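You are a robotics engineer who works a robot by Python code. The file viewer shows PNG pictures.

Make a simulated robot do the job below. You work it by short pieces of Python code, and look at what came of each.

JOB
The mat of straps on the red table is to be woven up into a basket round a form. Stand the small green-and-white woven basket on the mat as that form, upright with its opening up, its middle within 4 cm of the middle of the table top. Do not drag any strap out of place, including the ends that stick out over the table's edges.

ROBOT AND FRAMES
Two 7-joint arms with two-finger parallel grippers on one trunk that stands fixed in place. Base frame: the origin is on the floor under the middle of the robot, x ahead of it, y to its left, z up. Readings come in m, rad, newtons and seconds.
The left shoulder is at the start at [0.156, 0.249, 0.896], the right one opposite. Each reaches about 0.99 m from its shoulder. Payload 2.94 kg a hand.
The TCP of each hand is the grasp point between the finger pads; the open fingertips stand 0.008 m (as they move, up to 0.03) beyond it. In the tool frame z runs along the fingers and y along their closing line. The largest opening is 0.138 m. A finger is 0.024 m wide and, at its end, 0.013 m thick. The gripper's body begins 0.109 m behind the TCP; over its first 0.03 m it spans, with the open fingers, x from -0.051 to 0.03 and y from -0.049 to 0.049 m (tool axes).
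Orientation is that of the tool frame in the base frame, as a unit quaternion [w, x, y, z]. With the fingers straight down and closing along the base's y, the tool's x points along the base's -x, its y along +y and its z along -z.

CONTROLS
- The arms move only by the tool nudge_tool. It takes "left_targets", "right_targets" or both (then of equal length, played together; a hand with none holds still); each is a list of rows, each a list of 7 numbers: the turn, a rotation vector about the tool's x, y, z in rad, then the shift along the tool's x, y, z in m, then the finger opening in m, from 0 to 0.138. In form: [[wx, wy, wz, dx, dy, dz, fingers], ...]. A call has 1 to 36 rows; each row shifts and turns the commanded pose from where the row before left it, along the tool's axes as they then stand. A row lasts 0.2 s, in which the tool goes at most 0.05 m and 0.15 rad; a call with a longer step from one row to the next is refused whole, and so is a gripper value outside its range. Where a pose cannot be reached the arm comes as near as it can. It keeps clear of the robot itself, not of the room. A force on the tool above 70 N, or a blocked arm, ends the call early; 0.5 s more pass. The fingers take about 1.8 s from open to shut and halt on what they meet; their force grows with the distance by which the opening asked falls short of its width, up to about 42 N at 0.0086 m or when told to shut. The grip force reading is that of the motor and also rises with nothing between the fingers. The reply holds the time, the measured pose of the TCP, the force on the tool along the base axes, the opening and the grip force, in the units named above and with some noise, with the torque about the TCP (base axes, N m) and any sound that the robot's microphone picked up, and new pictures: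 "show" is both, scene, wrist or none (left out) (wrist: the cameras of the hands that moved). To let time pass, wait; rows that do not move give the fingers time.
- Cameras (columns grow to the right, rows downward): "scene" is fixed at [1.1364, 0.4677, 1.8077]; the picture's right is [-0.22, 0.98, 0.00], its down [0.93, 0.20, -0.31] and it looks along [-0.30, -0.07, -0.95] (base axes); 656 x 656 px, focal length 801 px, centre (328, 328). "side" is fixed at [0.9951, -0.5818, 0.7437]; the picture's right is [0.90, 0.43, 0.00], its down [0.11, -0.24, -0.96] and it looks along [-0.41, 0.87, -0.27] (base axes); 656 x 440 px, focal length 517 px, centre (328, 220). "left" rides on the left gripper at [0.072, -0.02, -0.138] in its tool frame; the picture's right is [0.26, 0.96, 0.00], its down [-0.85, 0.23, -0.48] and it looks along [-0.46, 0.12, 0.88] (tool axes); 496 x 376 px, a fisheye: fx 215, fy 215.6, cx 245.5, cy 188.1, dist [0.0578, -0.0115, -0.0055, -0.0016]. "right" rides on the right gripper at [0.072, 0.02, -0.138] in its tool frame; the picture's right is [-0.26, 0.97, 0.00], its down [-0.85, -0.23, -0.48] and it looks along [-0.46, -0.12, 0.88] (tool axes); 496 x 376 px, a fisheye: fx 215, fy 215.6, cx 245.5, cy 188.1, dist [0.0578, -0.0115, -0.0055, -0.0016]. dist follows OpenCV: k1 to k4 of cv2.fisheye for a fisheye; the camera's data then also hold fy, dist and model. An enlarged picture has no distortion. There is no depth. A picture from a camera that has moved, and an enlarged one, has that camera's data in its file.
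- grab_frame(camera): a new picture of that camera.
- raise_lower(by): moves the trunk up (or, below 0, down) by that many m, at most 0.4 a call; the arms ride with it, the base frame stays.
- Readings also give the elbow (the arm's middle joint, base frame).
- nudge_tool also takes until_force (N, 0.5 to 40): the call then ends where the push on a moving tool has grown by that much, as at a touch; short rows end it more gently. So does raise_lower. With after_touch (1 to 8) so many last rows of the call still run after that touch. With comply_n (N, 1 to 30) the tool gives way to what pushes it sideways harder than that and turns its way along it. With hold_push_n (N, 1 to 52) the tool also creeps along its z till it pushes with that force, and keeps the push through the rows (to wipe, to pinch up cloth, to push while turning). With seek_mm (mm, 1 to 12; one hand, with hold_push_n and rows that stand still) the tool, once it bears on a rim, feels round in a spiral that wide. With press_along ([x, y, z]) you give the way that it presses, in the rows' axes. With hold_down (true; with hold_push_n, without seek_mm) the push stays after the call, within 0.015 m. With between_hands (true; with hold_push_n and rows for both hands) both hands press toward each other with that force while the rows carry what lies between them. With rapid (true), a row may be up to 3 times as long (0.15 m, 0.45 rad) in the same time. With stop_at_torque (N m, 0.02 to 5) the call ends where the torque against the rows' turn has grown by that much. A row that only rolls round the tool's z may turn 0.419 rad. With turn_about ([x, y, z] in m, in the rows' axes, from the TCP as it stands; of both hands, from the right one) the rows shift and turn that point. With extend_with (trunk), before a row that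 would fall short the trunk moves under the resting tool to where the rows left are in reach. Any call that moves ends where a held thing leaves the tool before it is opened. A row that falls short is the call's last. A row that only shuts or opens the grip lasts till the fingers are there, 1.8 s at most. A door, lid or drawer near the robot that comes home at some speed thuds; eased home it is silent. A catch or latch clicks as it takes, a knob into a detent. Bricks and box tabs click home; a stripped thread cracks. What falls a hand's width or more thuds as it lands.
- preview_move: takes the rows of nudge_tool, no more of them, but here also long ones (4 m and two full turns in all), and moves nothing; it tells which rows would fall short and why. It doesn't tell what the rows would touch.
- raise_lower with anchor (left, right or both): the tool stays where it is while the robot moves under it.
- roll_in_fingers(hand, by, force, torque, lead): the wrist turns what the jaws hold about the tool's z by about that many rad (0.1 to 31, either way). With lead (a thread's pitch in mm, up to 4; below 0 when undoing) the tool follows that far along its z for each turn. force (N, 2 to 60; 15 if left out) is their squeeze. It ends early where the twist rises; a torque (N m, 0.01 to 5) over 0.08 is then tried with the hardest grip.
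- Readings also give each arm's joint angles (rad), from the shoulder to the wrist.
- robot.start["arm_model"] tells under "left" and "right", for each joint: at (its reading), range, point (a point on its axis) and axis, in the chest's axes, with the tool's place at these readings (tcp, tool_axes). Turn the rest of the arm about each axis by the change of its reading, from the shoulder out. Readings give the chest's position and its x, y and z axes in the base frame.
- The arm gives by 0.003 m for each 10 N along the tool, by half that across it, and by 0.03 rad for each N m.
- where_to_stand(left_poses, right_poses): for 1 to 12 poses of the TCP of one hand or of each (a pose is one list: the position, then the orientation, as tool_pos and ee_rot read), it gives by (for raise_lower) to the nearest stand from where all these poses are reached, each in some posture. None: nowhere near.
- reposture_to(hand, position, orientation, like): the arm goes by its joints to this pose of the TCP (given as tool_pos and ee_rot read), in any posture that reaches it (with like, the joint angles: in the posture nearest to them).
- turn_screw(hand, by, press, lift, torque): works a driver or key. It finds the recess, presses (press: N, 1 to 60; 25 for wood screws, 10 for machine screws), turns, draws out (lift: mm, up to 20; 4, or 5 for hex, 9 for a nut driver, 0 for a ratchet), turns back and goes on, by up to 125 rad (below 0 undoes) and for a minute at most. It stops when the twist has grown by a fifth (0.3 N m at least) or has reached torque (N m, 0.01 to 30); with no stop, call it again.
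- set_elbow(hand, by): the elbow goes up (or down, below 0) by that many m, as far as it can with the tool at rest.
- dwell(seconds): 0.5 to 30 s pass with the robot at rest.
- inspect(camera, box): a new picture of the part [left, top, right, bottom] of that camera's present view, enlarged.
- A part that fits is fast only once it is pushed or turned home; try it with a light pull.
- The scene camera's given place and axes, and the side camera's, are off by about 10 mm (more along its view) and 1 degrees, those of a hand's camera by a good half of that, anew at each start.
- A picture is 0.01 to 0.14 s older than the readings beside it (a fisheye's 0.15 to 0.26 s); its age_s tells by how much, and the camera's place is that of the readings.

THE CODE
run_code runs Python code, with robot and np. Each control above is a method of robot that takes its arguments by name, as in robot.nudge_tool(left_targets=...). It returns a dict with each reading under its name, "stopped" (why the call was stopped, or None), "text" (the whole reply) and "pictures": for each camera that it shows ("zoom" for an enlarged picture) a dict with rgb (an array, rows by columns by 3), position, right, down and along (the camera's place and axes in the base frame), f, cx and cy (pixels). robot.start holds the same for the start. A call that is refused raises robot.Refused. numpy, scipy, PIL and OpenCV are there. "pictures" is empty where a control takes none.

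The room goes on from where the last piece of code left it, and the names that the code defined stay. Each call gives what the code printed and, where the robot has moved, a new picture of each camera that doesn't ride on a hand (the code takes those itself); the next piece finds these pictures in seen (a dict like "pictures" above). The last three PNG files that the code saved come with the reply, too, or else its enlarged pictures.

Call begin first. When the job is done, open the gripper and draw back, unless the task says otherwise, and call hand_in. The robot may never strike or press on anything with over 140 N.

Request:
begin()

```text
The code runs in /workdir/runs/start0.
time: 0.0
left_tool_pos: [0.4878, 0.4086, 0.7195]
left_ee_rot: [0.001, 0.0, 1.0, 0.0]
left_contact_force: [-0.2, -0.4, 0.1]
left_wrist_torque: [0.0, 0.0, -0.01]
left_gripper_width: 0.1379
left_grasp_force: 0.1
left_joint angles: [0.192, 1.597, 0.48, 2.414, 1.792, -1.752, 0.925]
left_elbow: [0.2077, 0.6217, 0.9106]
right_tool_pos: [0.7059, -0.018, 0.7674]
right_ee_rot: [0.0, 0.0, 1.0, -0.001]
right_contact_force: [0.5, -0.6, 0.4]
right_wrist_torque: [0.03, -0.03, 0.04]
right_gripper_width: 0.1381
right_grasp_force: 0.0
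right_joint angles: [1.754, 0.63, -0.827, 1.674, 1.504, -1.99, 1.375]
right_elbow: [0.55, -0.3106, 0.8851]
trunk travel left (down, up): [-0.075, 0.659]
chest position: [0.1337, 0.0009, 0.9034]
chest axes: [[0.9288, -0.0002, -0.3705], [0.0, 1.0, -0.0006], [0.3705, 0.0005, 0.9288]]
at 0 s; pictures: scene, side
```

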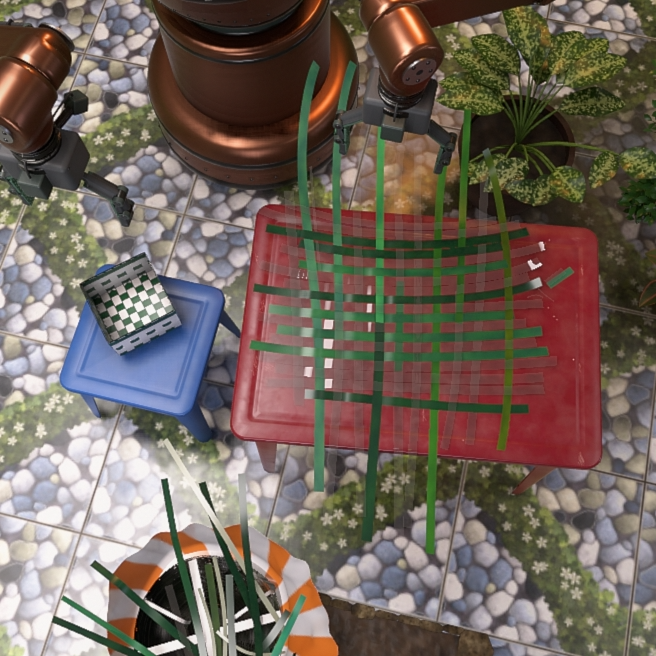

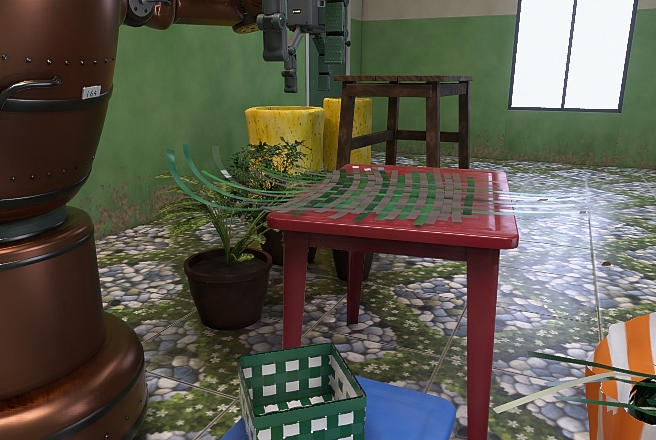

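```python
import numpy as np, cv2
from PIL import Image
print(robot.start.keys())
for k,v in robot.start['pictures'].items():
    print(k,{a:b for a,b in v.items() if a!='rgb'})
a=robot.inspect(camera='scene',box=[50,220,230,400])
print(a['text'])
print({a_:b for a_,b in a['pictures']['zoom'].items() if a_!='rgb'})
z1=a['pictures']['zoom']
b=robot.inspect(camera='side',box=[210,310,410,440])
z2=b['pictures']['zoom']
c=robot.inspect(camera='scene',box=[210,160,630,580])
z3=c['pictures']['zoom']
print(robot.start['arm_model'])
```

```text
dict_keys(['stopped', 'text', 'time', 'left_tool_pos', 'left_ee_rot', 'left_contact_force', 'left_wrist_torque', 'left_gripper_width', 'left_grasp_force', 'left_joint angles', 'left_elbow', 'right_tool_pos', 'right_ee_rot', 'right_contact_force', 'right_wrist_torque', 'right_gripper_width', 'right_grasp_force', 'right_joint angles', 'right_elbow', 'trunk travel left (down, up)', 'chest position', 'chest axes', 'pictures', 'arm_model'])
scene {'position': array([1.1364, 0.4677, 1.8077]), 'right': array([-0.2152,  0.9766,  0.    ]), 'down': array([ 0.9284,  0.2045, -0.3103]), 'along': array([-0.303 , -0.0668, -0.9507]), 'f': 801.0, 'cx': 328.0, 'cy': 328.0, 'age_s': 0.022}
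right {'position': array([6.337e-01, 9.000e-04, 9.060e-01]), 'right': array([ 2.622e-01,  9.650e-01, -7.000e-04]), 'down': array([ 0.8493, -0.2304,  0.4749]), 'along': array([ 0.458 , -0.1252, -0.8801]), 'f': 215.0, 'cx': 245.5, 'cy': 188.1, 'fy': 215.6, 'dist': array([ 0.0578, -0.0115, -0.0055, -0.0016]), 'model': 'fisheye', 'age_s': 0.204}
left {'position': array([0.4175, 0.389 , 0.8578]), 'right': array([-2.611e-01,  9.653e-01, -6.000e-04]), 'down': array([0.8495, 0.23  , 0.4748]), 'along': array([ 0.4585,  0.1234, -0.8801]), 'f': 215.0, 'cx': 245.5, 'cy': 188.1, 'fy': 215.6, 'dist': array([ 0.0578, -0.0115, -0.0055, -0.0016]), 'model': 'fisheye', 'age_s': 0.24}
side {'position': array([ 0.9951, -0.5818,  0.7437]), 'right': array([0.9047, 0.4262, 0.    ]), 'down': array([ 0.1138, -0.2415, -0.9637]), 'along': array([-0.4107,  0.8718, -0.267 ]), 'f': 517.3, 'cx': 328.0, 'cy': 220.0, 'age_s': 0.034}
3.64 times; it has an f, cx and cy of its own
{'position': array([1.1364, 0.4677, 1.8077]), 'right': array([-0.2152,  0.9766,  0.    ]), 'down': array([ 0.9284,  0.2045, -0.3103]), 'along': array([-0.303 , -0.0668, -0.9507]), 'f': 2919.2, 'cx': 1013.2, 'cy': 393.6, 'age_s': 0.022}
{'left': {'at': [0.19216, 1.5961, 0.48049, 2.41396, 1.79228, -1.75249, 0.9245], 'range': [[-1.15192, 2.96706], [-0.40143, 2.56563], [-2.56563, 2.56563], [0.03491, 2.51327], [-2.86234, 2.86234], [-2.00713, 2.00713], [-3.00197, 3.00197]], 'point': [[0.0193, 0.1744, 0.0], [0.0235, 0.2482, 0.0004], [0.0293, 0.3603, 0.0039], [0.0677, 0.6201, 0.0315], [0.1408, 0.5529, 0.0895], [0.303, 0.4079, 0.1999], [0.3234, 0.4079, 0.1488]], 'axis': [[0.0004, -0.9552, -0.296], [0.9815, -0.0563, 0.1831], [-0.0516, -0.9982, -0.0307], [0.6172, -0.0077, -0.7867], [-0.4837, 0.785, -0.3871], [-0.741, -0.6026, -0.2962], [-0.3707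, -0.0006, 0.9288]], 'slides': [False, False, False, False, False, False, False], 'tcp': [0.3983, 0.408, -0.0388], 'tool_axes': [[-0.9288, -0.0005, -0.3707], [-0.0007, 1.0, 0.0004], [0.3707, 0.0006, -0.9288]]}, 'right': {'at': [1.75406, 0.63059, -0.82659, 1.67412, 1.50412, -1.98898, 1.37497], 'range': [[-1.15192, 2.96706], [-0.40143, 2.56563], [-2.56563, 2.56563], [0.03491, 2.51327], [-2.86234, 2.86234], [-2.00713, 2.00713], [-3.00197, 3.00197]], 'point': [[0.0194, -0.1755, -0.0002], [0.0409, -0.2418, 0.0245], [0.1453, -0.2709, 0.0538], [0.3926, -0.3111, 0.1372], [0.4238, -0.2173, 0.196], [0.4868, -0.0194, 0.3241], [0.5072, -0.0194, 0.273]], 'axis': [[0.0, -0.9555, 0.295], [0.183, -0.29, -0.9394], [0.9299, -0.2591, 0.2611], [-0.3507, -0.4108, 0.8416], [0.0143, 0.8962, 0.4434], [0.9109, -0.1946, 0.3639], [0.371, 0.0003, -0.9286]], 'slides': [False, False, False, False, False, False, False], 'tcp': [0.5822, -0.0193, 0.0854], 'tool_axes': [[-0.9286, 0.0, -0.371], [-0.0001, 1.0, 0.0003], [0.371, 0.0003, -0.9286]]}}
at 0 s; pictures: 002_zoom.png, 003_zoom.png, 004_zoom.png
```

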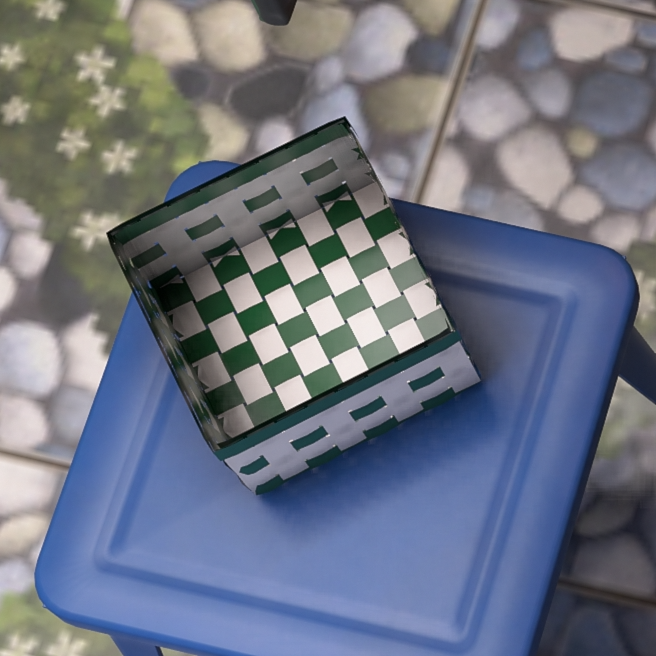

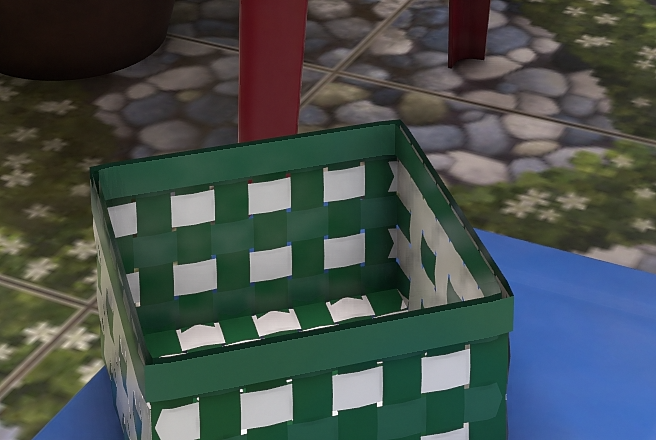

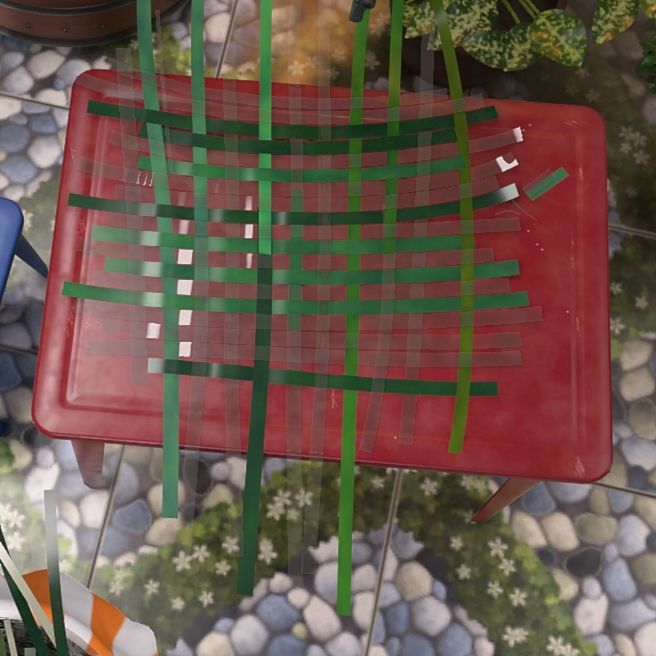

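```python
from scipy.spatial.transform import Rotation as Rot
def ray(p,u,v):
    if p.get('model')=='fisheye':
        K=np.array([[p['f'],0,p['cx']],[0,p['fy'],p['cy']],[0,0,1]])
        x,y=cv2.fisheye.undistortPoints(np.array([[[u,v]]],float),K,np.array(p['dist'],float))[0,0]
    else:
        x=(u-p['cx'])/p['f'];y=(v-p['cy'])/p['f']
    d=np.array(p['along'])+x*np.array(p['right'])+y*np.array(p['down'])
    return np.array(p['position'],float),d/np.linalg.norm(d)
def proj(p,X):
    d=np.array(X,float)-p['position']
    x,y,z=d@p['right'],d@p['down'],d@p['along']
    if p.get('model')=='fisheye':
        K=np.array([[p['f'],0,p['cx']],[0,p['fy'],p['cy']],[0,0,1]])
        return cv2.fisheye.distortPoints(np.array([[[x/z,y/z]]]),K,np.array(p['dist'],float))[0,0]
    return np.array([p['cx']+p['f']*x/z,p['cy']+p['f']*y/z])
def tri(*rs):
    A=np.zeros((3,3));b=np.zeros(3)
    for o,d in rs:
        M=np.eye(3)-np.outer(d,d);A+=M;b+=M@o
    X=np.linalg.solve(A,b)
    return X,[float(np.linalg.norm(np.cross(X-o,d))) for o,d in rs]
def onz(r,z):
    o,d=r;return o+d*(z-o[2])/d[2]
np.set_printoptions(precision=4,suppress=True)
S=robot.start['pictures']['scene'];D=robot.start['pictures']['side']
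print(proj(S,robot.start['left_tool_pos']),proj(S,robot.start['right_tool_pos']))
print(proj(D,robot.start['left_tool_pos']),proj(D,robot.start['right_tool_pos']))
# rim corners
sc={'a':(108,235),'b':(346,118),'c':(461,335),'d':(219,455)}
sd={'b':(92,168),'c':(399,121),'d':(513,296),'a':(146,367)}
for k in sc: print(k,tri(ray(z1,*sc[k]),ray(z2,*sd[k])))
for k,(s,d) in {'nearR':((260,205),(268,213)),'farR':((231,437),(519,236)),'farL':((602,468),(505,170)),'nearL':((598,229),(345,165))}.items():
    print(k,tri(ray(S,*s),ray(D,*d)))
for h in ('left','right'):
    im=robot.grab_frame(camera=h)['pictures'][h]
    Image.fromarray(im['rgb']).resize((992,752),Image.LANCZOS).save(h+'.png')
```

```text
[381.093  148.6201] [ 62.5823 205.4775]
[310.3227  88.7412] [309.7156  55.6299]
a (array([ 0.6853, -0.1298,  0.344 ]), [0.0017144216716210507, 0.001714421671620955])
b (array([ 0.5909, -0.0247,  0.3463]), [0.003887671813299357, 0.003887671813299443])
c (array([0.6979, 0.0711, 0.347 ]), [0.0040077331948581455, 0.004007733194858086])
d (array([ 0.7923, -0.0335,  0.3463]), [0.0006809506657654124, 0.0006809506657655206])
nearR (array([0.5108, 0.2024, 0.5002]), [0.006698775300511943, 0.006698775300511824])
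farR (array([0.9363, 0.2604, 0.4988]), [0.0015317308480054003, 0.0015317308480055187])
farL (array([0.8485, 0.8615, 0.5011]), [0.009016719588083826, 0.009016719588083803])
nearL (array([0.4109, 0.8077, 0.4879]), [0.015018623819706804, 0.015018623819706825])
at 0 s; pictures: left.png, right.png
```

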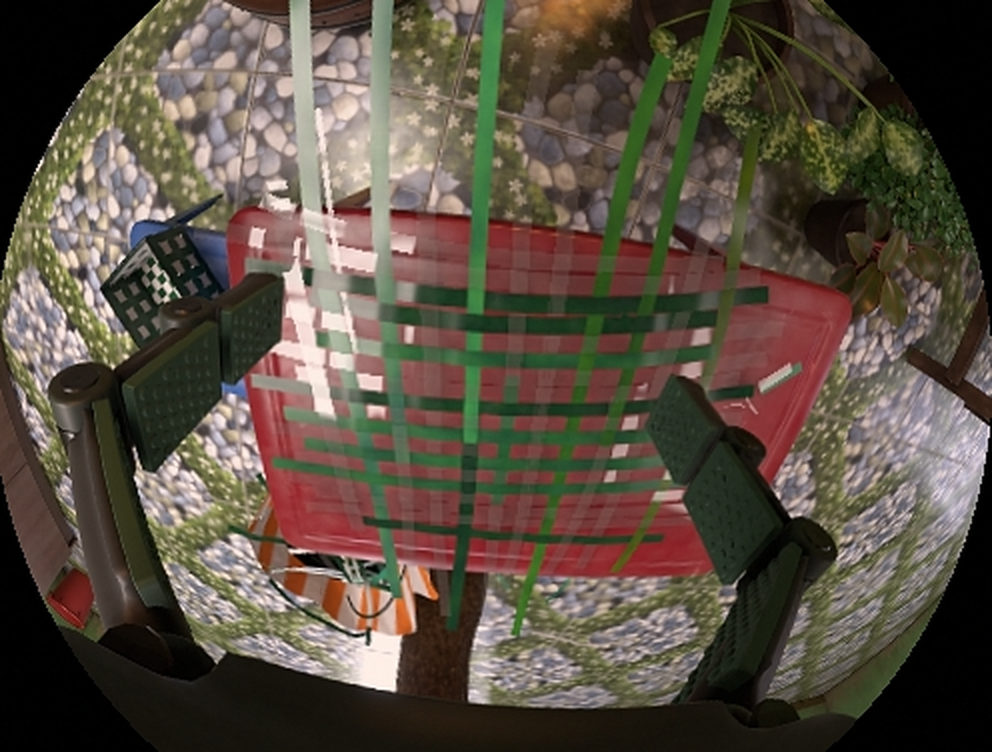

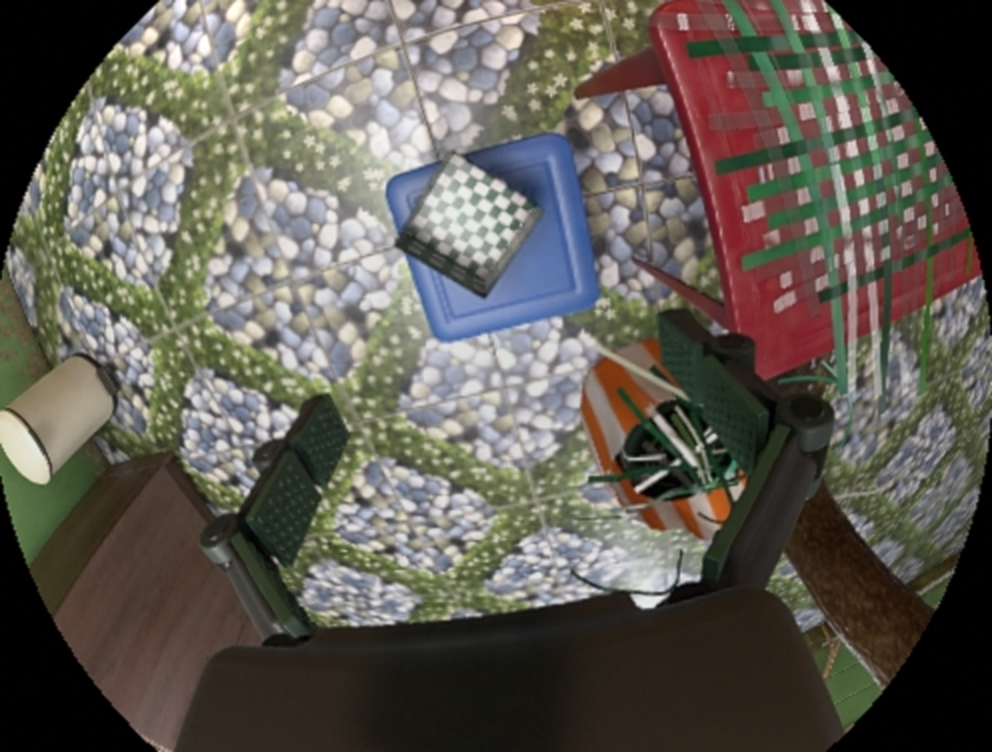

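```python
def Rq(q): return Rot.from_quat([q[1],q[2],q[3],q[0]])
def qR(R):
    x,y,z,w=R.as_quat();return [float(w),float(x),float(y),float(z)]
R0=Rq([0,0,1,0])
def yawR(deg): return Rot.from_euler('z',deg,degrees=True)*R0
def pose(p,yaw): return [float(x) for x in p]+qR(yawR(yaw))
for nm,(s,d) in {'end1':((315,63),(170,151)),'end2':((351,63),(186,146))}.items():
    print(nm,tri(ray(S,*s),ray(D,*d)))
print('L opt1',robot.where_to_stand(left_poses=[pose([0.644,0.023,0.32],42),pose([0.644,0.023,0.72],42),pose([0.67,0.605,0.56],8),pose([0.67,0.605,0.72],8)])['text'])
print('L opt3',robot.where_to_stand(left_poses=[pose([0.638,-0.077,0.32],-48),pose([0.638,-0.077,0.72],-48),pose([0.69,0.465,0.56],8),pose([0.69,0.465,0.72],8)])['text'])
print('R opt3',robot.where_to_stand(right_poses=[pose([0.638,-0.077,0.32],-48),pose([0.69,0.465,0.56],8)])['text'])
Rr=robot.start['pictures']['right']
for uv in [(50,275),(30,210),(85,228),(60,310),(45,185)]:
    r=ray(Rr,*uv);print(uv,r[1],onz(r,0))
a=robot.inspect(camera='right',box=[180,55,310,185]);zr1=a['pictures']['zoom']
b=robot.inspect(camera='side',box=[140,110,400,270]);zs2=b['pictures']['zoom']
c=robot.inspect(camera='side',box=[330,130,610,280]);zs3=c['pictures']['zoom']
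```

```text
end1 (array([0.2552, 0.246 , 0.5908]), [0.010093080442486833, 0.010093080442486921])
end2 (array([0.2431, 0.3098, 0.5932]), [0.009866119177332655, 0.009866119177332723])
L opt1 by: None
L opt3 by: None
R opt3 by: None
(50, 275) [ 0.3488 -0.8702 -0.348 ] [ 1.5417 -2.2643  0.    ]
(30, 210) [ 0.1142 -0.882  -0.4573] [ 0.8601 -1.7466  0.    ]
(85, 228) [ 0.3015 -0.7668 -0.5667] [ 1.1157 -1.2251  0.    ]
(60, 310) [ 0.4564 -0.8502 -0.2623] [ 2.2101 -2.9354  0.    ]
(45, 185) [ 0.0688 -0.8311 -0.5519] [ 0.7466 -1.3635  0.    ]
at 0 s; pictures: scene, side, 010_zoom.png, 011_zoom.png, 012_zoom.png
```

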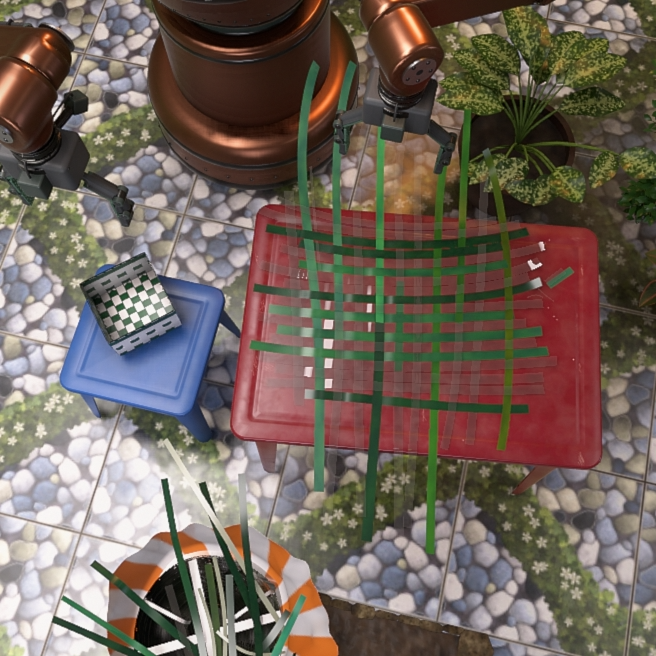

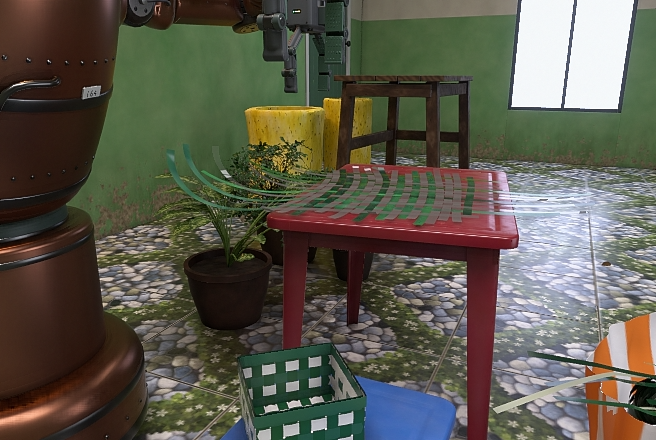

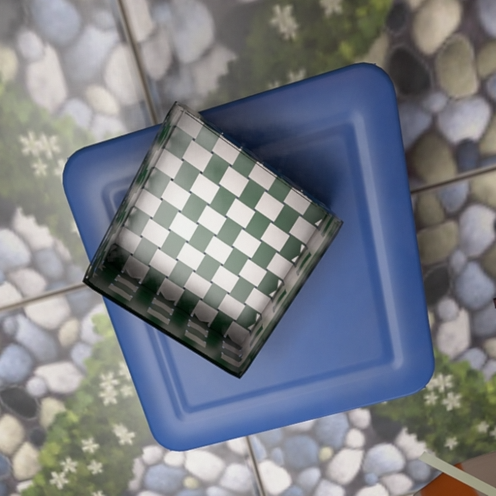

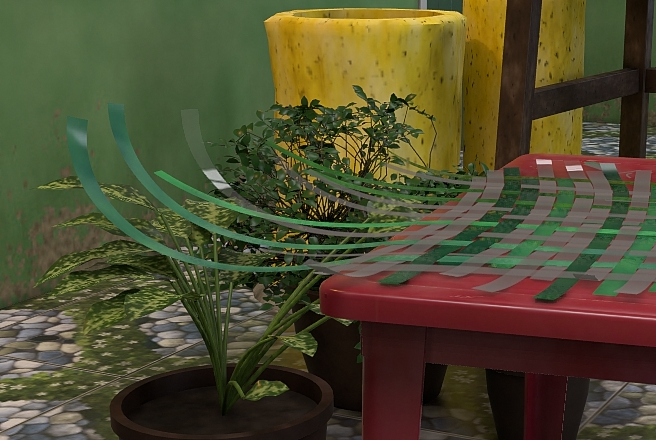

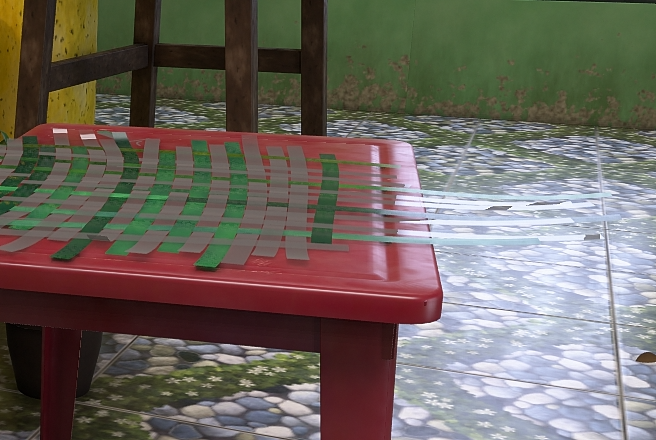

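```python
tests={'bc':([0.644,0.023,0.32],42),'bc_hi':([0.644,0.023,0.68],42),'ab':([0.638,-0.077,0.32],-48),'ab_hi':([0.638,-0.077,0.68],-48),
'pl_left':([0.67,0.605,0.56],8),'pl_left_hi':([0.67,0.605,0.68],8),'pl_right':([0.69,0.465,0.56],8),'pl_right_hi':([0.69,0.465,0.68],8),'pl_near':([0.61,0.525,0.56],-82),'pl_near2':([0.61,0.525,0.56],98)}
for k,(p,y) in tests.items():
    print(k,'L',robot.where_to_stand(left_poses=[pose(p,y)])['text'],'| R',robot.where_to_stand(right_poses=[pose(p,y)])['text'])
rc={'b':(176,101),'c':(343,222),'d':(240,378),'a':(83,282)}
for k in sc: print(k,tri(ray(z1,*sc[k]),ray(z2,*sd[k]),ray(zr1,*rc[k])), onz(ray(zr1,*rc[k]),0.346))
```

```text
bc L by: 0.0 | R by: 0.0
bc_hi L by: 0.2 | R by: 0.0
ab L by: 0.0 | R by: 0.0
ab_hi L by: 0.2 | R by: 0.0
pl_left L by: 0.0 | R by: None
pl_left_hi L by: 0.0 | R by: None
pl_right L by: 0.0 | R by: None
pl_right_hi L by: 0.0 | R by: None
pl_near L by: 0.0 | R by: None
pl_near2 L by: 0.0 | R by: None
a (array([ 0.6939, -0.1383,  0.3539]), [0.013295739109473398, 0.0037543601664598056, 0.012942223237756843]) [ 0.7031 -0.1511  0.346 ]
b (array([ 0.5994, -0.0339,  0.3525]), [0.012898866055389955, 0.005506265408588076, 0.01312720737724328]) [ 0.607  -0.0449  0.346 ]
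c (array([0.7047, 0.0607, 0.3521]), [0.012713113194678936, 0.00629085991655857, 0.013600040656384373]) [0.7132 0.05   0.346 ]
d (array([ 0.7981, -0.0434,  0.3542]), [0.012760679309064292, 0.0026447959135423283, 0.012956676311995903]) [ 0.8081 -0.0554  0.346 ]
at 0 s; pictures: scene, side
```

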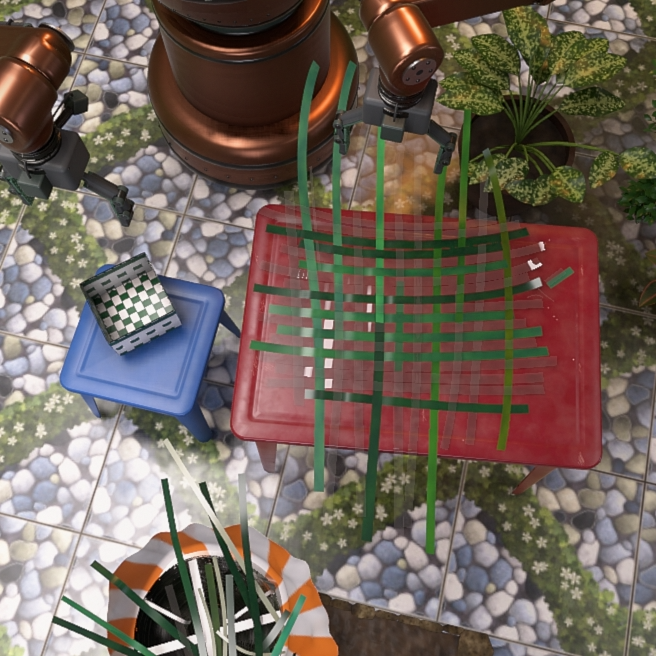

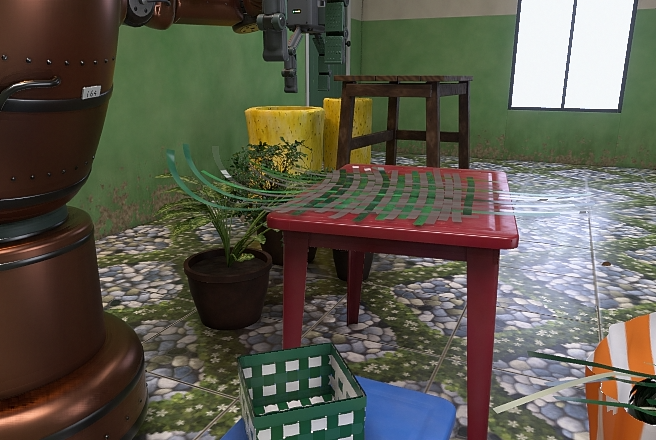

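```python
state=dict(robot.start)
def upd(r):
    global state
    for k,v in r.items():
        if k not in('pictures',): state[k]=v
    return r
def cur(h): return np.array(state[h+'_tool_pos'],float),Rq(state[h+'_ee_rot'])
def rows_to(h,p,R,g,step=0.03,rstep=0.1,start=None,ease=True):
    p0,Ra=start if start is not None else cur(h)
    p=np.array(p,float);rv=(Ra.inv()*R).as_rotvec()
    n=int(max(1,np.ceil(np.linalg.norm(p-p0)/step),np.ceil(np.linalg.norm(rv)/rstep)))
    w=np.ones(n)
    if ease and n>=2:
        w=np.r_[0.33,0.67,np.ones(n-1),0.67,0.33] ; w=w[:]
    s=np.r_[0,np.cumsum(w)/w.sum()]
    rows=[]
    for i in range(len(w)):
        Ri=Ra*Rot.from_rotvec(rv*s[i]);ds=s[i+1]-s[i]
        rows.append([float(x) for x in np.r_[rv*ds,Ri.inv().apply((p-p0)*ds),g]])
    return rows
def brief(r,h):
    print('stopped',r['stopped'],'t',r['time'])
    for k in('tool_pos','ee_rot','contact_force','wrist_torque','gripper_width','grasp_force','joint angles','elbow'):
        print('  ',k,r.get(h+'_'+k))
def go(h,p,R,g,step=0.03,rstep=0.1,**kw):
    rows=rows_to(h,p,R,g,step,rstep)
    r=upd(robot.nudge_tool(**{h+'_targets':rows},**kw));print(r['text']);return r
def prev(h,p,R,g,**kw):
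    print(robot.preview_move(**{h+'_targets':rows_to(h,p,R,g,**kw)})['text'])
prev('right',[0.56,-0.42,0.78],yawR(0),0.138)
```

```text
every row is in reach
at 0 s; pictures: scene, side
```

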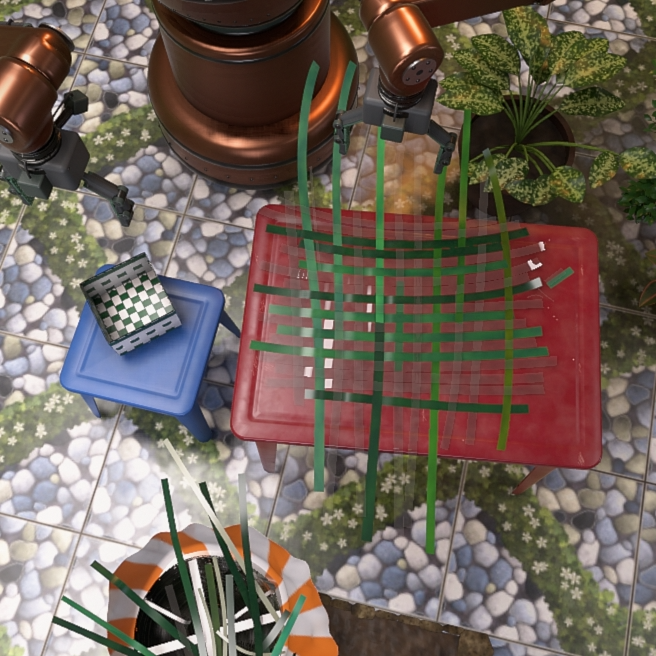

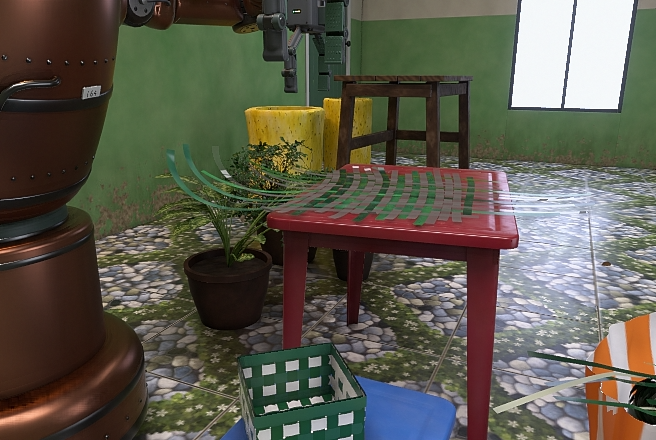

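```python
ref_scene=robot.inspect(camera='scene',box=[210,30,630,580])['pictures']['zoom']
L0=robot.grab_frame(camera='left')['pictures']['left']
r=go('right',[0.56,-0.42,0.78],yawR(0),0.138)
prev('left',[0.66,0.53,0.78],yawR(8),0.138)
r=go('left',[0.66,0.53,0.78],yawR(8),0.138)
robot.dwell(seconds=0.5)
L1=robot.grab_frame(camera='left')['pictures']['left']
Image.fromarray(L1['rgb']).resize((992,752),Image.LANCZOS).save('left.png')
```

```text
time: 4.1
left_tool_pos: [0.4877, 0.4084, 0.7196]
left_ee_rot: [0.0, 0.0, 1.0, 0.0]
left_contact_force: [0.6, 0.5, 0.0]
left_wrist_torque: [0.01, -0.02, -0.01]
left_gripper_width: 0.1379
left_grasp_force: 0.1
left_joint angles: [0.192, 1.597, 0.475, 2.412, 1.789, -1.749, 0.922]
left_elbow: [0.2082, 0.6216, 0.9095]
right_tool_pos: [0.5623, -0.4209, 0.7781]
right_ee_rot: [0.0, -0.001, 1.0, 0.001]
right_contact_force: [-0.8, 0.2, 0.2]
right_wrist_torque: [0.0, 0.02, 0.01]
right_gripper_width: 0.1381
right_grasp_force: 0.0
right_joint angles: [1.52, 1.876, -0.894, 2.203, 1.936, -1.587, 0.775]
right_elbow: [0.2471, -0.5989, 1.0201]
right joints allow a turn about the tool's z of: [2.094, -3.665]
trunk travel left (down, up): [-0.075, 0.659]
chest position: [0.1333, -0.0006, 0.9057]
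chest axes: [[0.9295, 0.0001, -0.3689], [-0.0001, 1.0, 0.0], [0.3689, 0.0, 0.9295]]
every row is in reach
time: 7.0
left_tool_pos: [0.662, 0.5299, 0.779]
left_ee_rot: [-0.001, -0.07, 0.998, 0.0]
left_contact_force: [0.1, -0.3, 0.2]
left_wrist_torque: [-0.03, 0.01, 0.02]
left_gripper_width: 0.1379
left_grasp_force: 0.0
left_joint angles: [-0.281, 2.342, 0.459, 1.527, 2.243, -1.299, 0.349]
left_elbow: [0.3128, 0.5117, 1.1107]
right_tool_pos: [0.5622, -0.4207, 0.7785]
right_ee_rot: [-0.001, 0.001, 1.0, -0.001]
right_contact_force: [-0.1, -0.2, 0.2]
right_wrist_torque: [-0.02, -0.05, -0.04]
right_gripper_width: 0.1381
right_grasp_force: 0.1
right_joint angles: [1.52, 1.874, -0.895, 2.203, 1.932, -1.588, 0.778]
right_elbow: [0.2487, -0.596, 1.0175]
left joints allow a turn about the tool's z of: [3.491, -2.793]
trunk travel left (down, up): [-0.075, 0.659]
chest position: [0.133, -0.0006, 0.9062]
chest axes: [[0.9298, -0.0001, -0.3681], [0.0001, 1.0, 0.0], [0.3681, 0.0, 0.9298]]
at 7 s; pictures: scene, side, left.png
```

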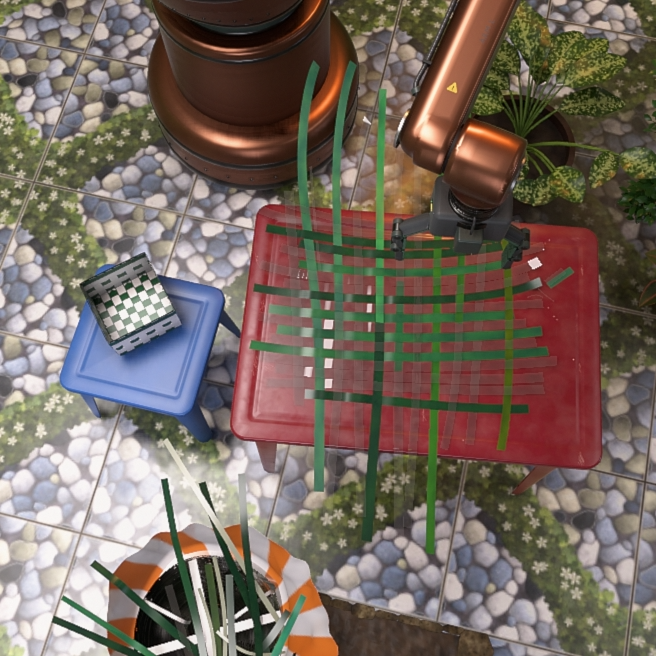

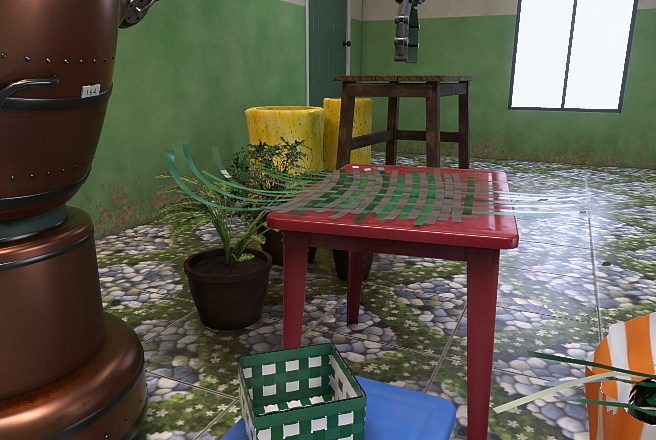

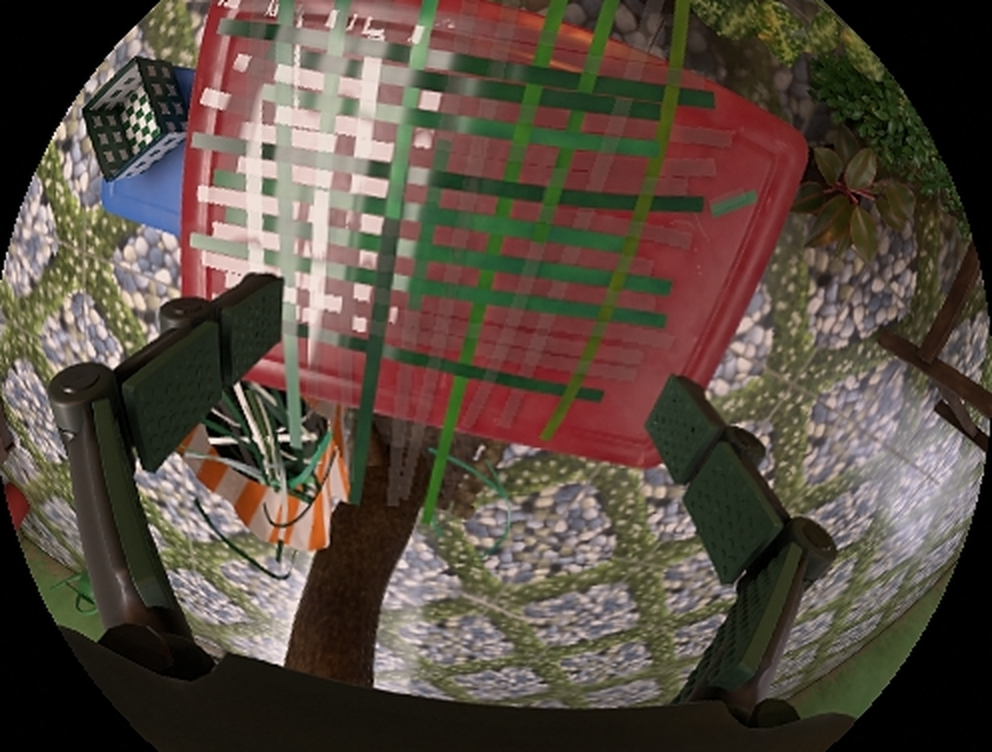

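```python
def projN(p,X):
    d=X-np.array(p['position'])
    x,y,z=d@p['right'],d@p['down'],d@p['along']
    if p.get('model')=='fisheye':
        r=np.hypot(x,y);th=np.arctan2(r,z);k=p['dist']
        td=th*(1+k[0]*th**2+k[1]*th**4+k[2]*th**6+k[3]*th**8)
        return p['cx']+p['f']*td*x/(r+1e-12),p['cy']+p['fy']*td*y/(r+1e-12)
    return p['cx']+p['f']*x/z,p['cy']+p['f']*y/z
def ortho(p,z,x0=0.35,x1=1.05,y0=0.1,y1=0.95,res=0.001,grid=0.1):
    xs=np.arange(x0,x1,res);ys=np.arange(y0,y1,res)
    X,Y=np.meshgrid(xs,ys,indexing='ij')
    u,v=projN(p,np.stack([X,Y,np.full_like(X,z)],-1))
    im=cv2.remap(np.ascontiguousarray(p['rgb']),u.astype('f4'),v.astype('f4'),cv2.INTER_CUBIC)
    if grid:
        for gx in np.arange(np.ceil(x0/grid)*grid,x1,grid):
            i=int(round((gx-x0)/res));cv2.line(im,(0,i),(12,i),(255,255,0),1);cv2.putText(im,'%.2f'%gx,(14,i+4),0,0.4,(255,255,0))
        for gy in np.arange(np.ceil(y0/grid)*grid,y1,grid):
            j=int(round((gy-y0)/res));cv2.line(im,(j,0),(j,12),(255,255,0),1);cv2.putText(im,'%.2f'%gy,(j-14,24),0,0.4,(255,255,0))
    return im
Image.fromarray(ortho(L0,0.5)).save('o0.png');Image.fromarray(ortho(L1,0.5)).save('o1.png');Image.fromarray(ortho(S,0.5)).save('oS.png')
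```

```text
at 7 s; pictures: o0.png, o1.png, oS.png
```

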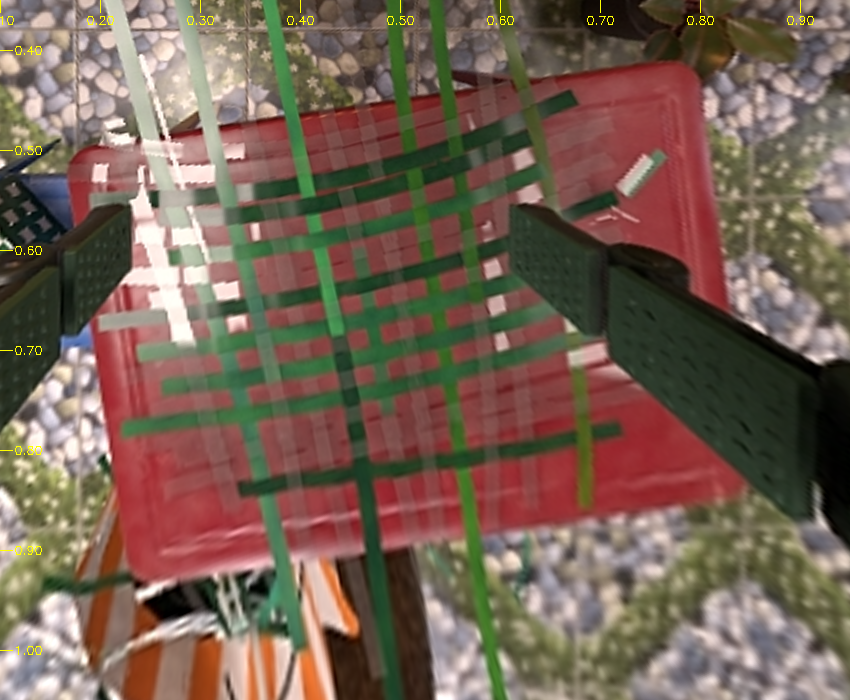

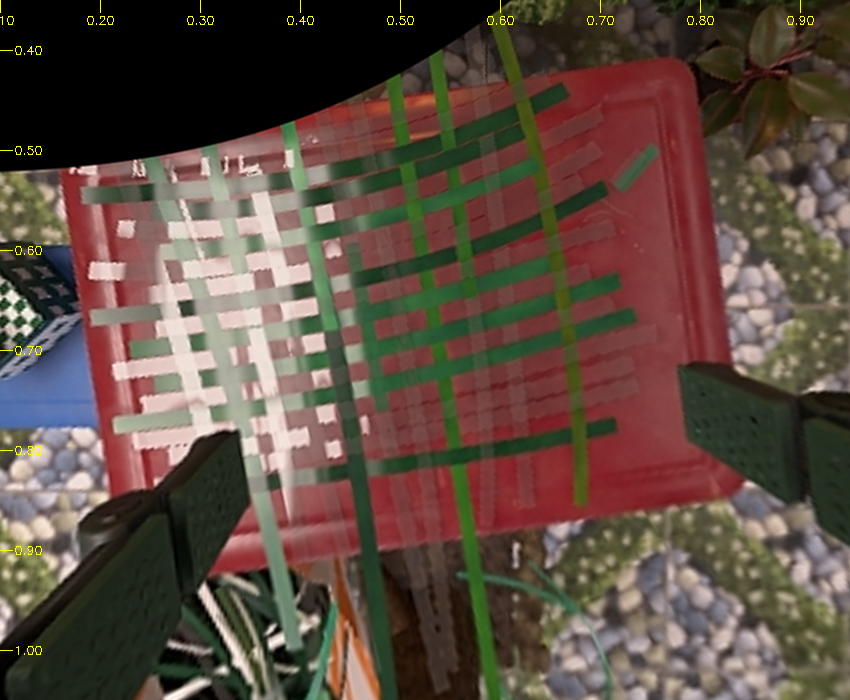

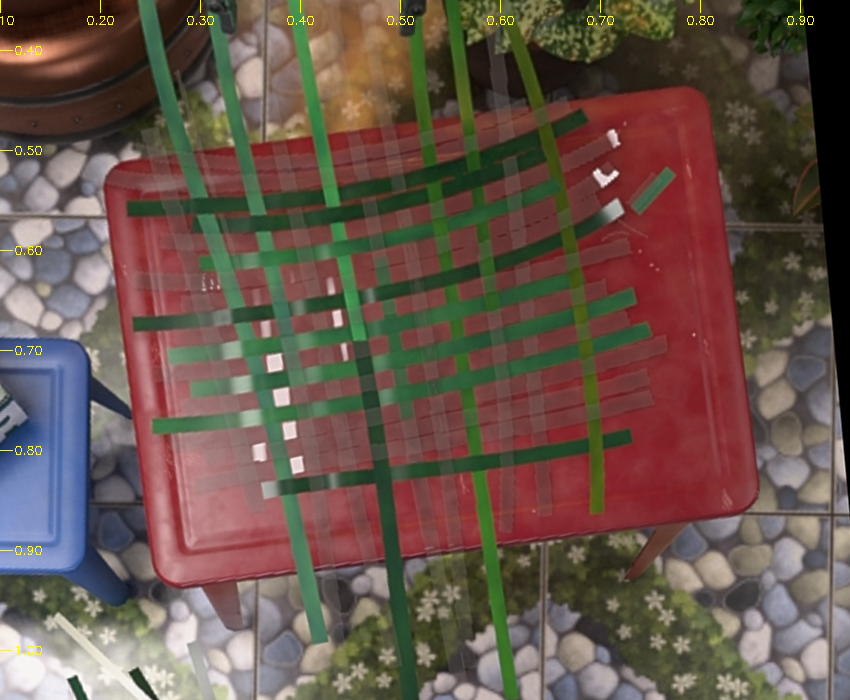

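```python
def snap(h):
    r=robot.dwell(seconds=0.5);upd(r)
    p=robot.grab_frame(camera=h)['pictures'][h];p['tp']=np.array(r[h+'_tool_pos']);p['tq']=r[h+'_ee_rot'];return p
prev('left',[0.66,0.42,0.78],yawR(60),0.138)
r=go('left',[0.66,0.42,0.78],yawR(60),0.138)
L2=snap('left')
Image.fromarray(ortho(L2,0.5)).save('o2.png')
prev('left',[0.65,0.0,0.70],yawR(42),0.138)
for k,uv in {'c':(481,380),'d':(256,493)}.items():
    X=tri(ray(z1,*sc[k]),ray(z2,*sd[k]))[0]
    print(k,tri(ray(z1,*uv),(X,np.array([0,0,1.]))))
```

```text
every row is in reach
time: 10.4
left_tool_pos: [0.6609, 0.4206, 0.78]
left_ee_rot: [0.0, -0.499, 0.867, -0.002]
left_contact_force: [1.1, -0.4, 0.0]
left_wrist_torque: [-0.02, 0.03, 0.01]
left_gripper_width: 0.1379
left_grasp_force: 0.1
left_joint angles: [-0.267, 2.386, 0.592, 1.735, 2.213, -1.267, 1.529]
left_elbow: [0.3217, 0.4987, 1.1227]
right_tool_pos: [0.5624, -0.4208, 0.7784]
right_ee_rot: [-0.001, 0.001, 1.0, -0.001]
right_contact_force: [0.5, 0.1, -1.1]
right_wrist_torque: [0.01, -0.04, 0.03]
right_gripper_width: 0.1381
right_grasp_force: 0.1
right_joint angles: [1.525, 1.878, -0.89, 2.204, 1.937, -1.592, 0.778]
right_elbow: [0.2496, -0.594, 1.021]
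left joints allow a turn about the tool's z of: [4.538, -1.571]
trunk travel left (down, up): [-0.075, 0.659]
chest position: [0.1347, -0.0008, 0.9044]
chest axes: [[0.9285, 0.0001, -0.3712], [0.0, 1.0, 0.0001], [0.3712, -0.0001, 0.9285]]
left hand would fall short: row 10, 11, 12, 13, 14, 15, 16, 17, 18 (row 10: joint 2 at its end (1 is at the shoulder); short by 0.006 m and 0.0 rad; another posture of the arm reaches the last pose; with extend_with the robot looks for a place from which the rows are in reach)
c (array([0.6992, 0.0696, 0.2646]), [0.0020132768584749353, 0.0020132768584750476])
d (array([ 0.792 , -0.0333,  0.2705]), [0.0003894292416179278, 0.0003894292416182665])
at 11 s; pictures: scene, side, o2.png
```

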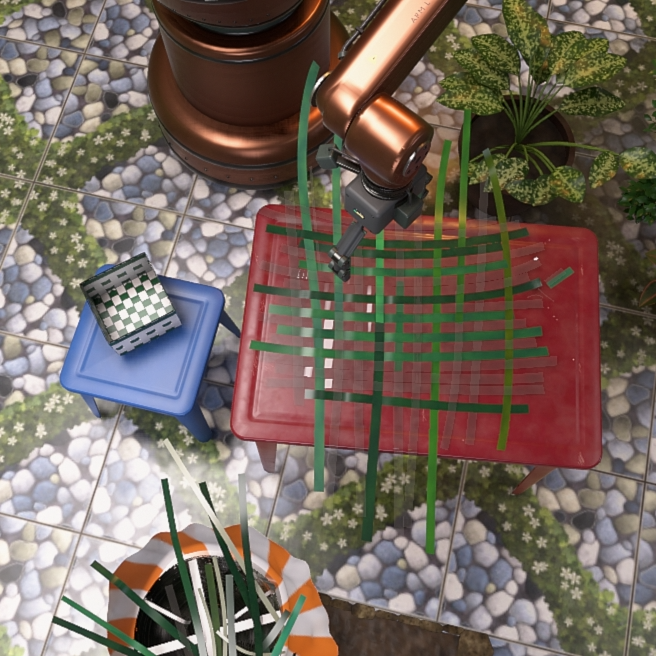

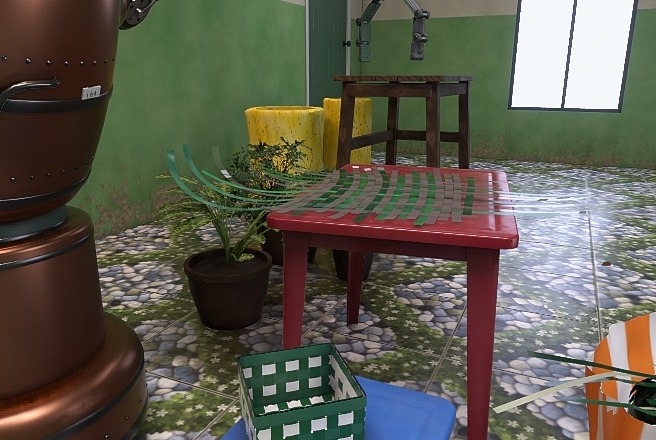

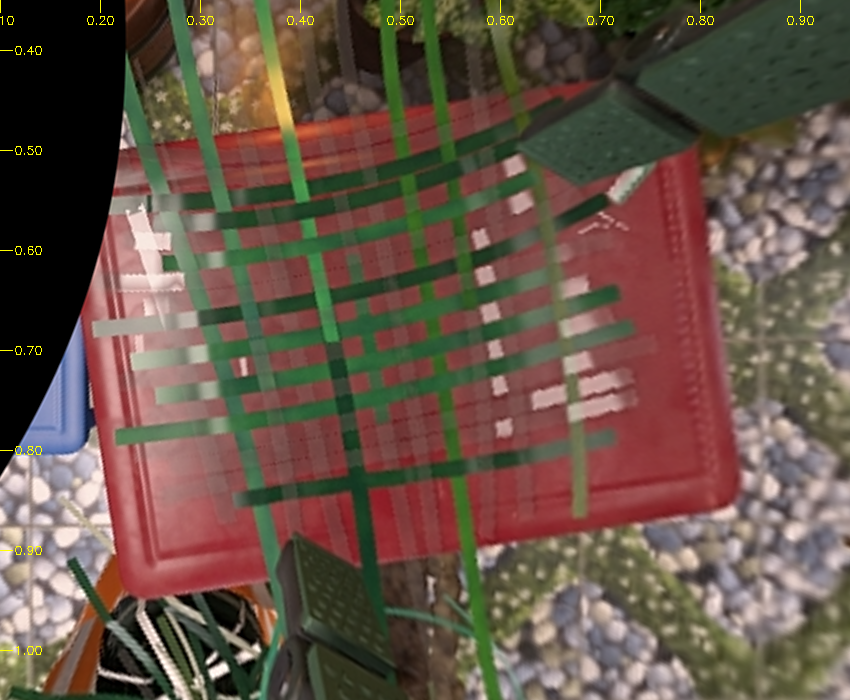

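```python
r=upd(robot.set_elbow(hand='left',by=-0.13));brief(r,'left')
def chain(h,wps,g,step=0.06,rstep=0.2):
    st=cur(h);rows=[]
    for p,R in wps:
        rows+=rows_to(h,p,R,g,step,rstep,start=st,ease=False);st=(np.array(p,float),R)
    return rows
for yaw,xy in((42,[0.65,0.0]),(-48,[0.65,-0.09])):
    rows=chain('left',[(xy+[0.70],yawR(yaw)),(xy+[0.32],yawR(yaw))],0.06)
    print(yaw,len(rows),robot.preview_move(left_targets=rows)['text'])
```

```text
stopped None t 13.1
   tool_pos [0.6606, 0.4209, 0.7799]
   ee_rot [0.0, -0.499, 0.867, -0.002]
   contact_force [0.7, 0.4, 0.5]
   wrist_torque [0.02, 0.0, 0.01]
   gripper_width 0.1379
   grasp_force 0.1
   joint angles [-1.035, 2.197, 1.604, 1.747, 1.885, -1.58, 1.688]
   elbow [0.3237, 0.5499, 1.0252]
42 15 left hand would fall short: row 5, 6, 7, 8, 9, 10, 11, 12, 13, 14, 15 (row 5: joint 2 at its end (1 is at the shoulder); short by 0.028 m and 0.017 rad; another posture of the arm reaches the last pose; with extend_with the robot looks for a place from which the rows are in reach)
-48 17 left hand would fall short: row 5, 6, 7, 8, 9, 10, 11, 12, 13, 14, 15, 16, 17 (row 5: joint 2 at its end (1 is at the shoulder); short by 0.022 m and 0.07 rad; another posture of the arm reaches the last pose; with extend_with the robot looks for a place from which the rows are in reach)
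at 13 s; pictures: scene, side
```

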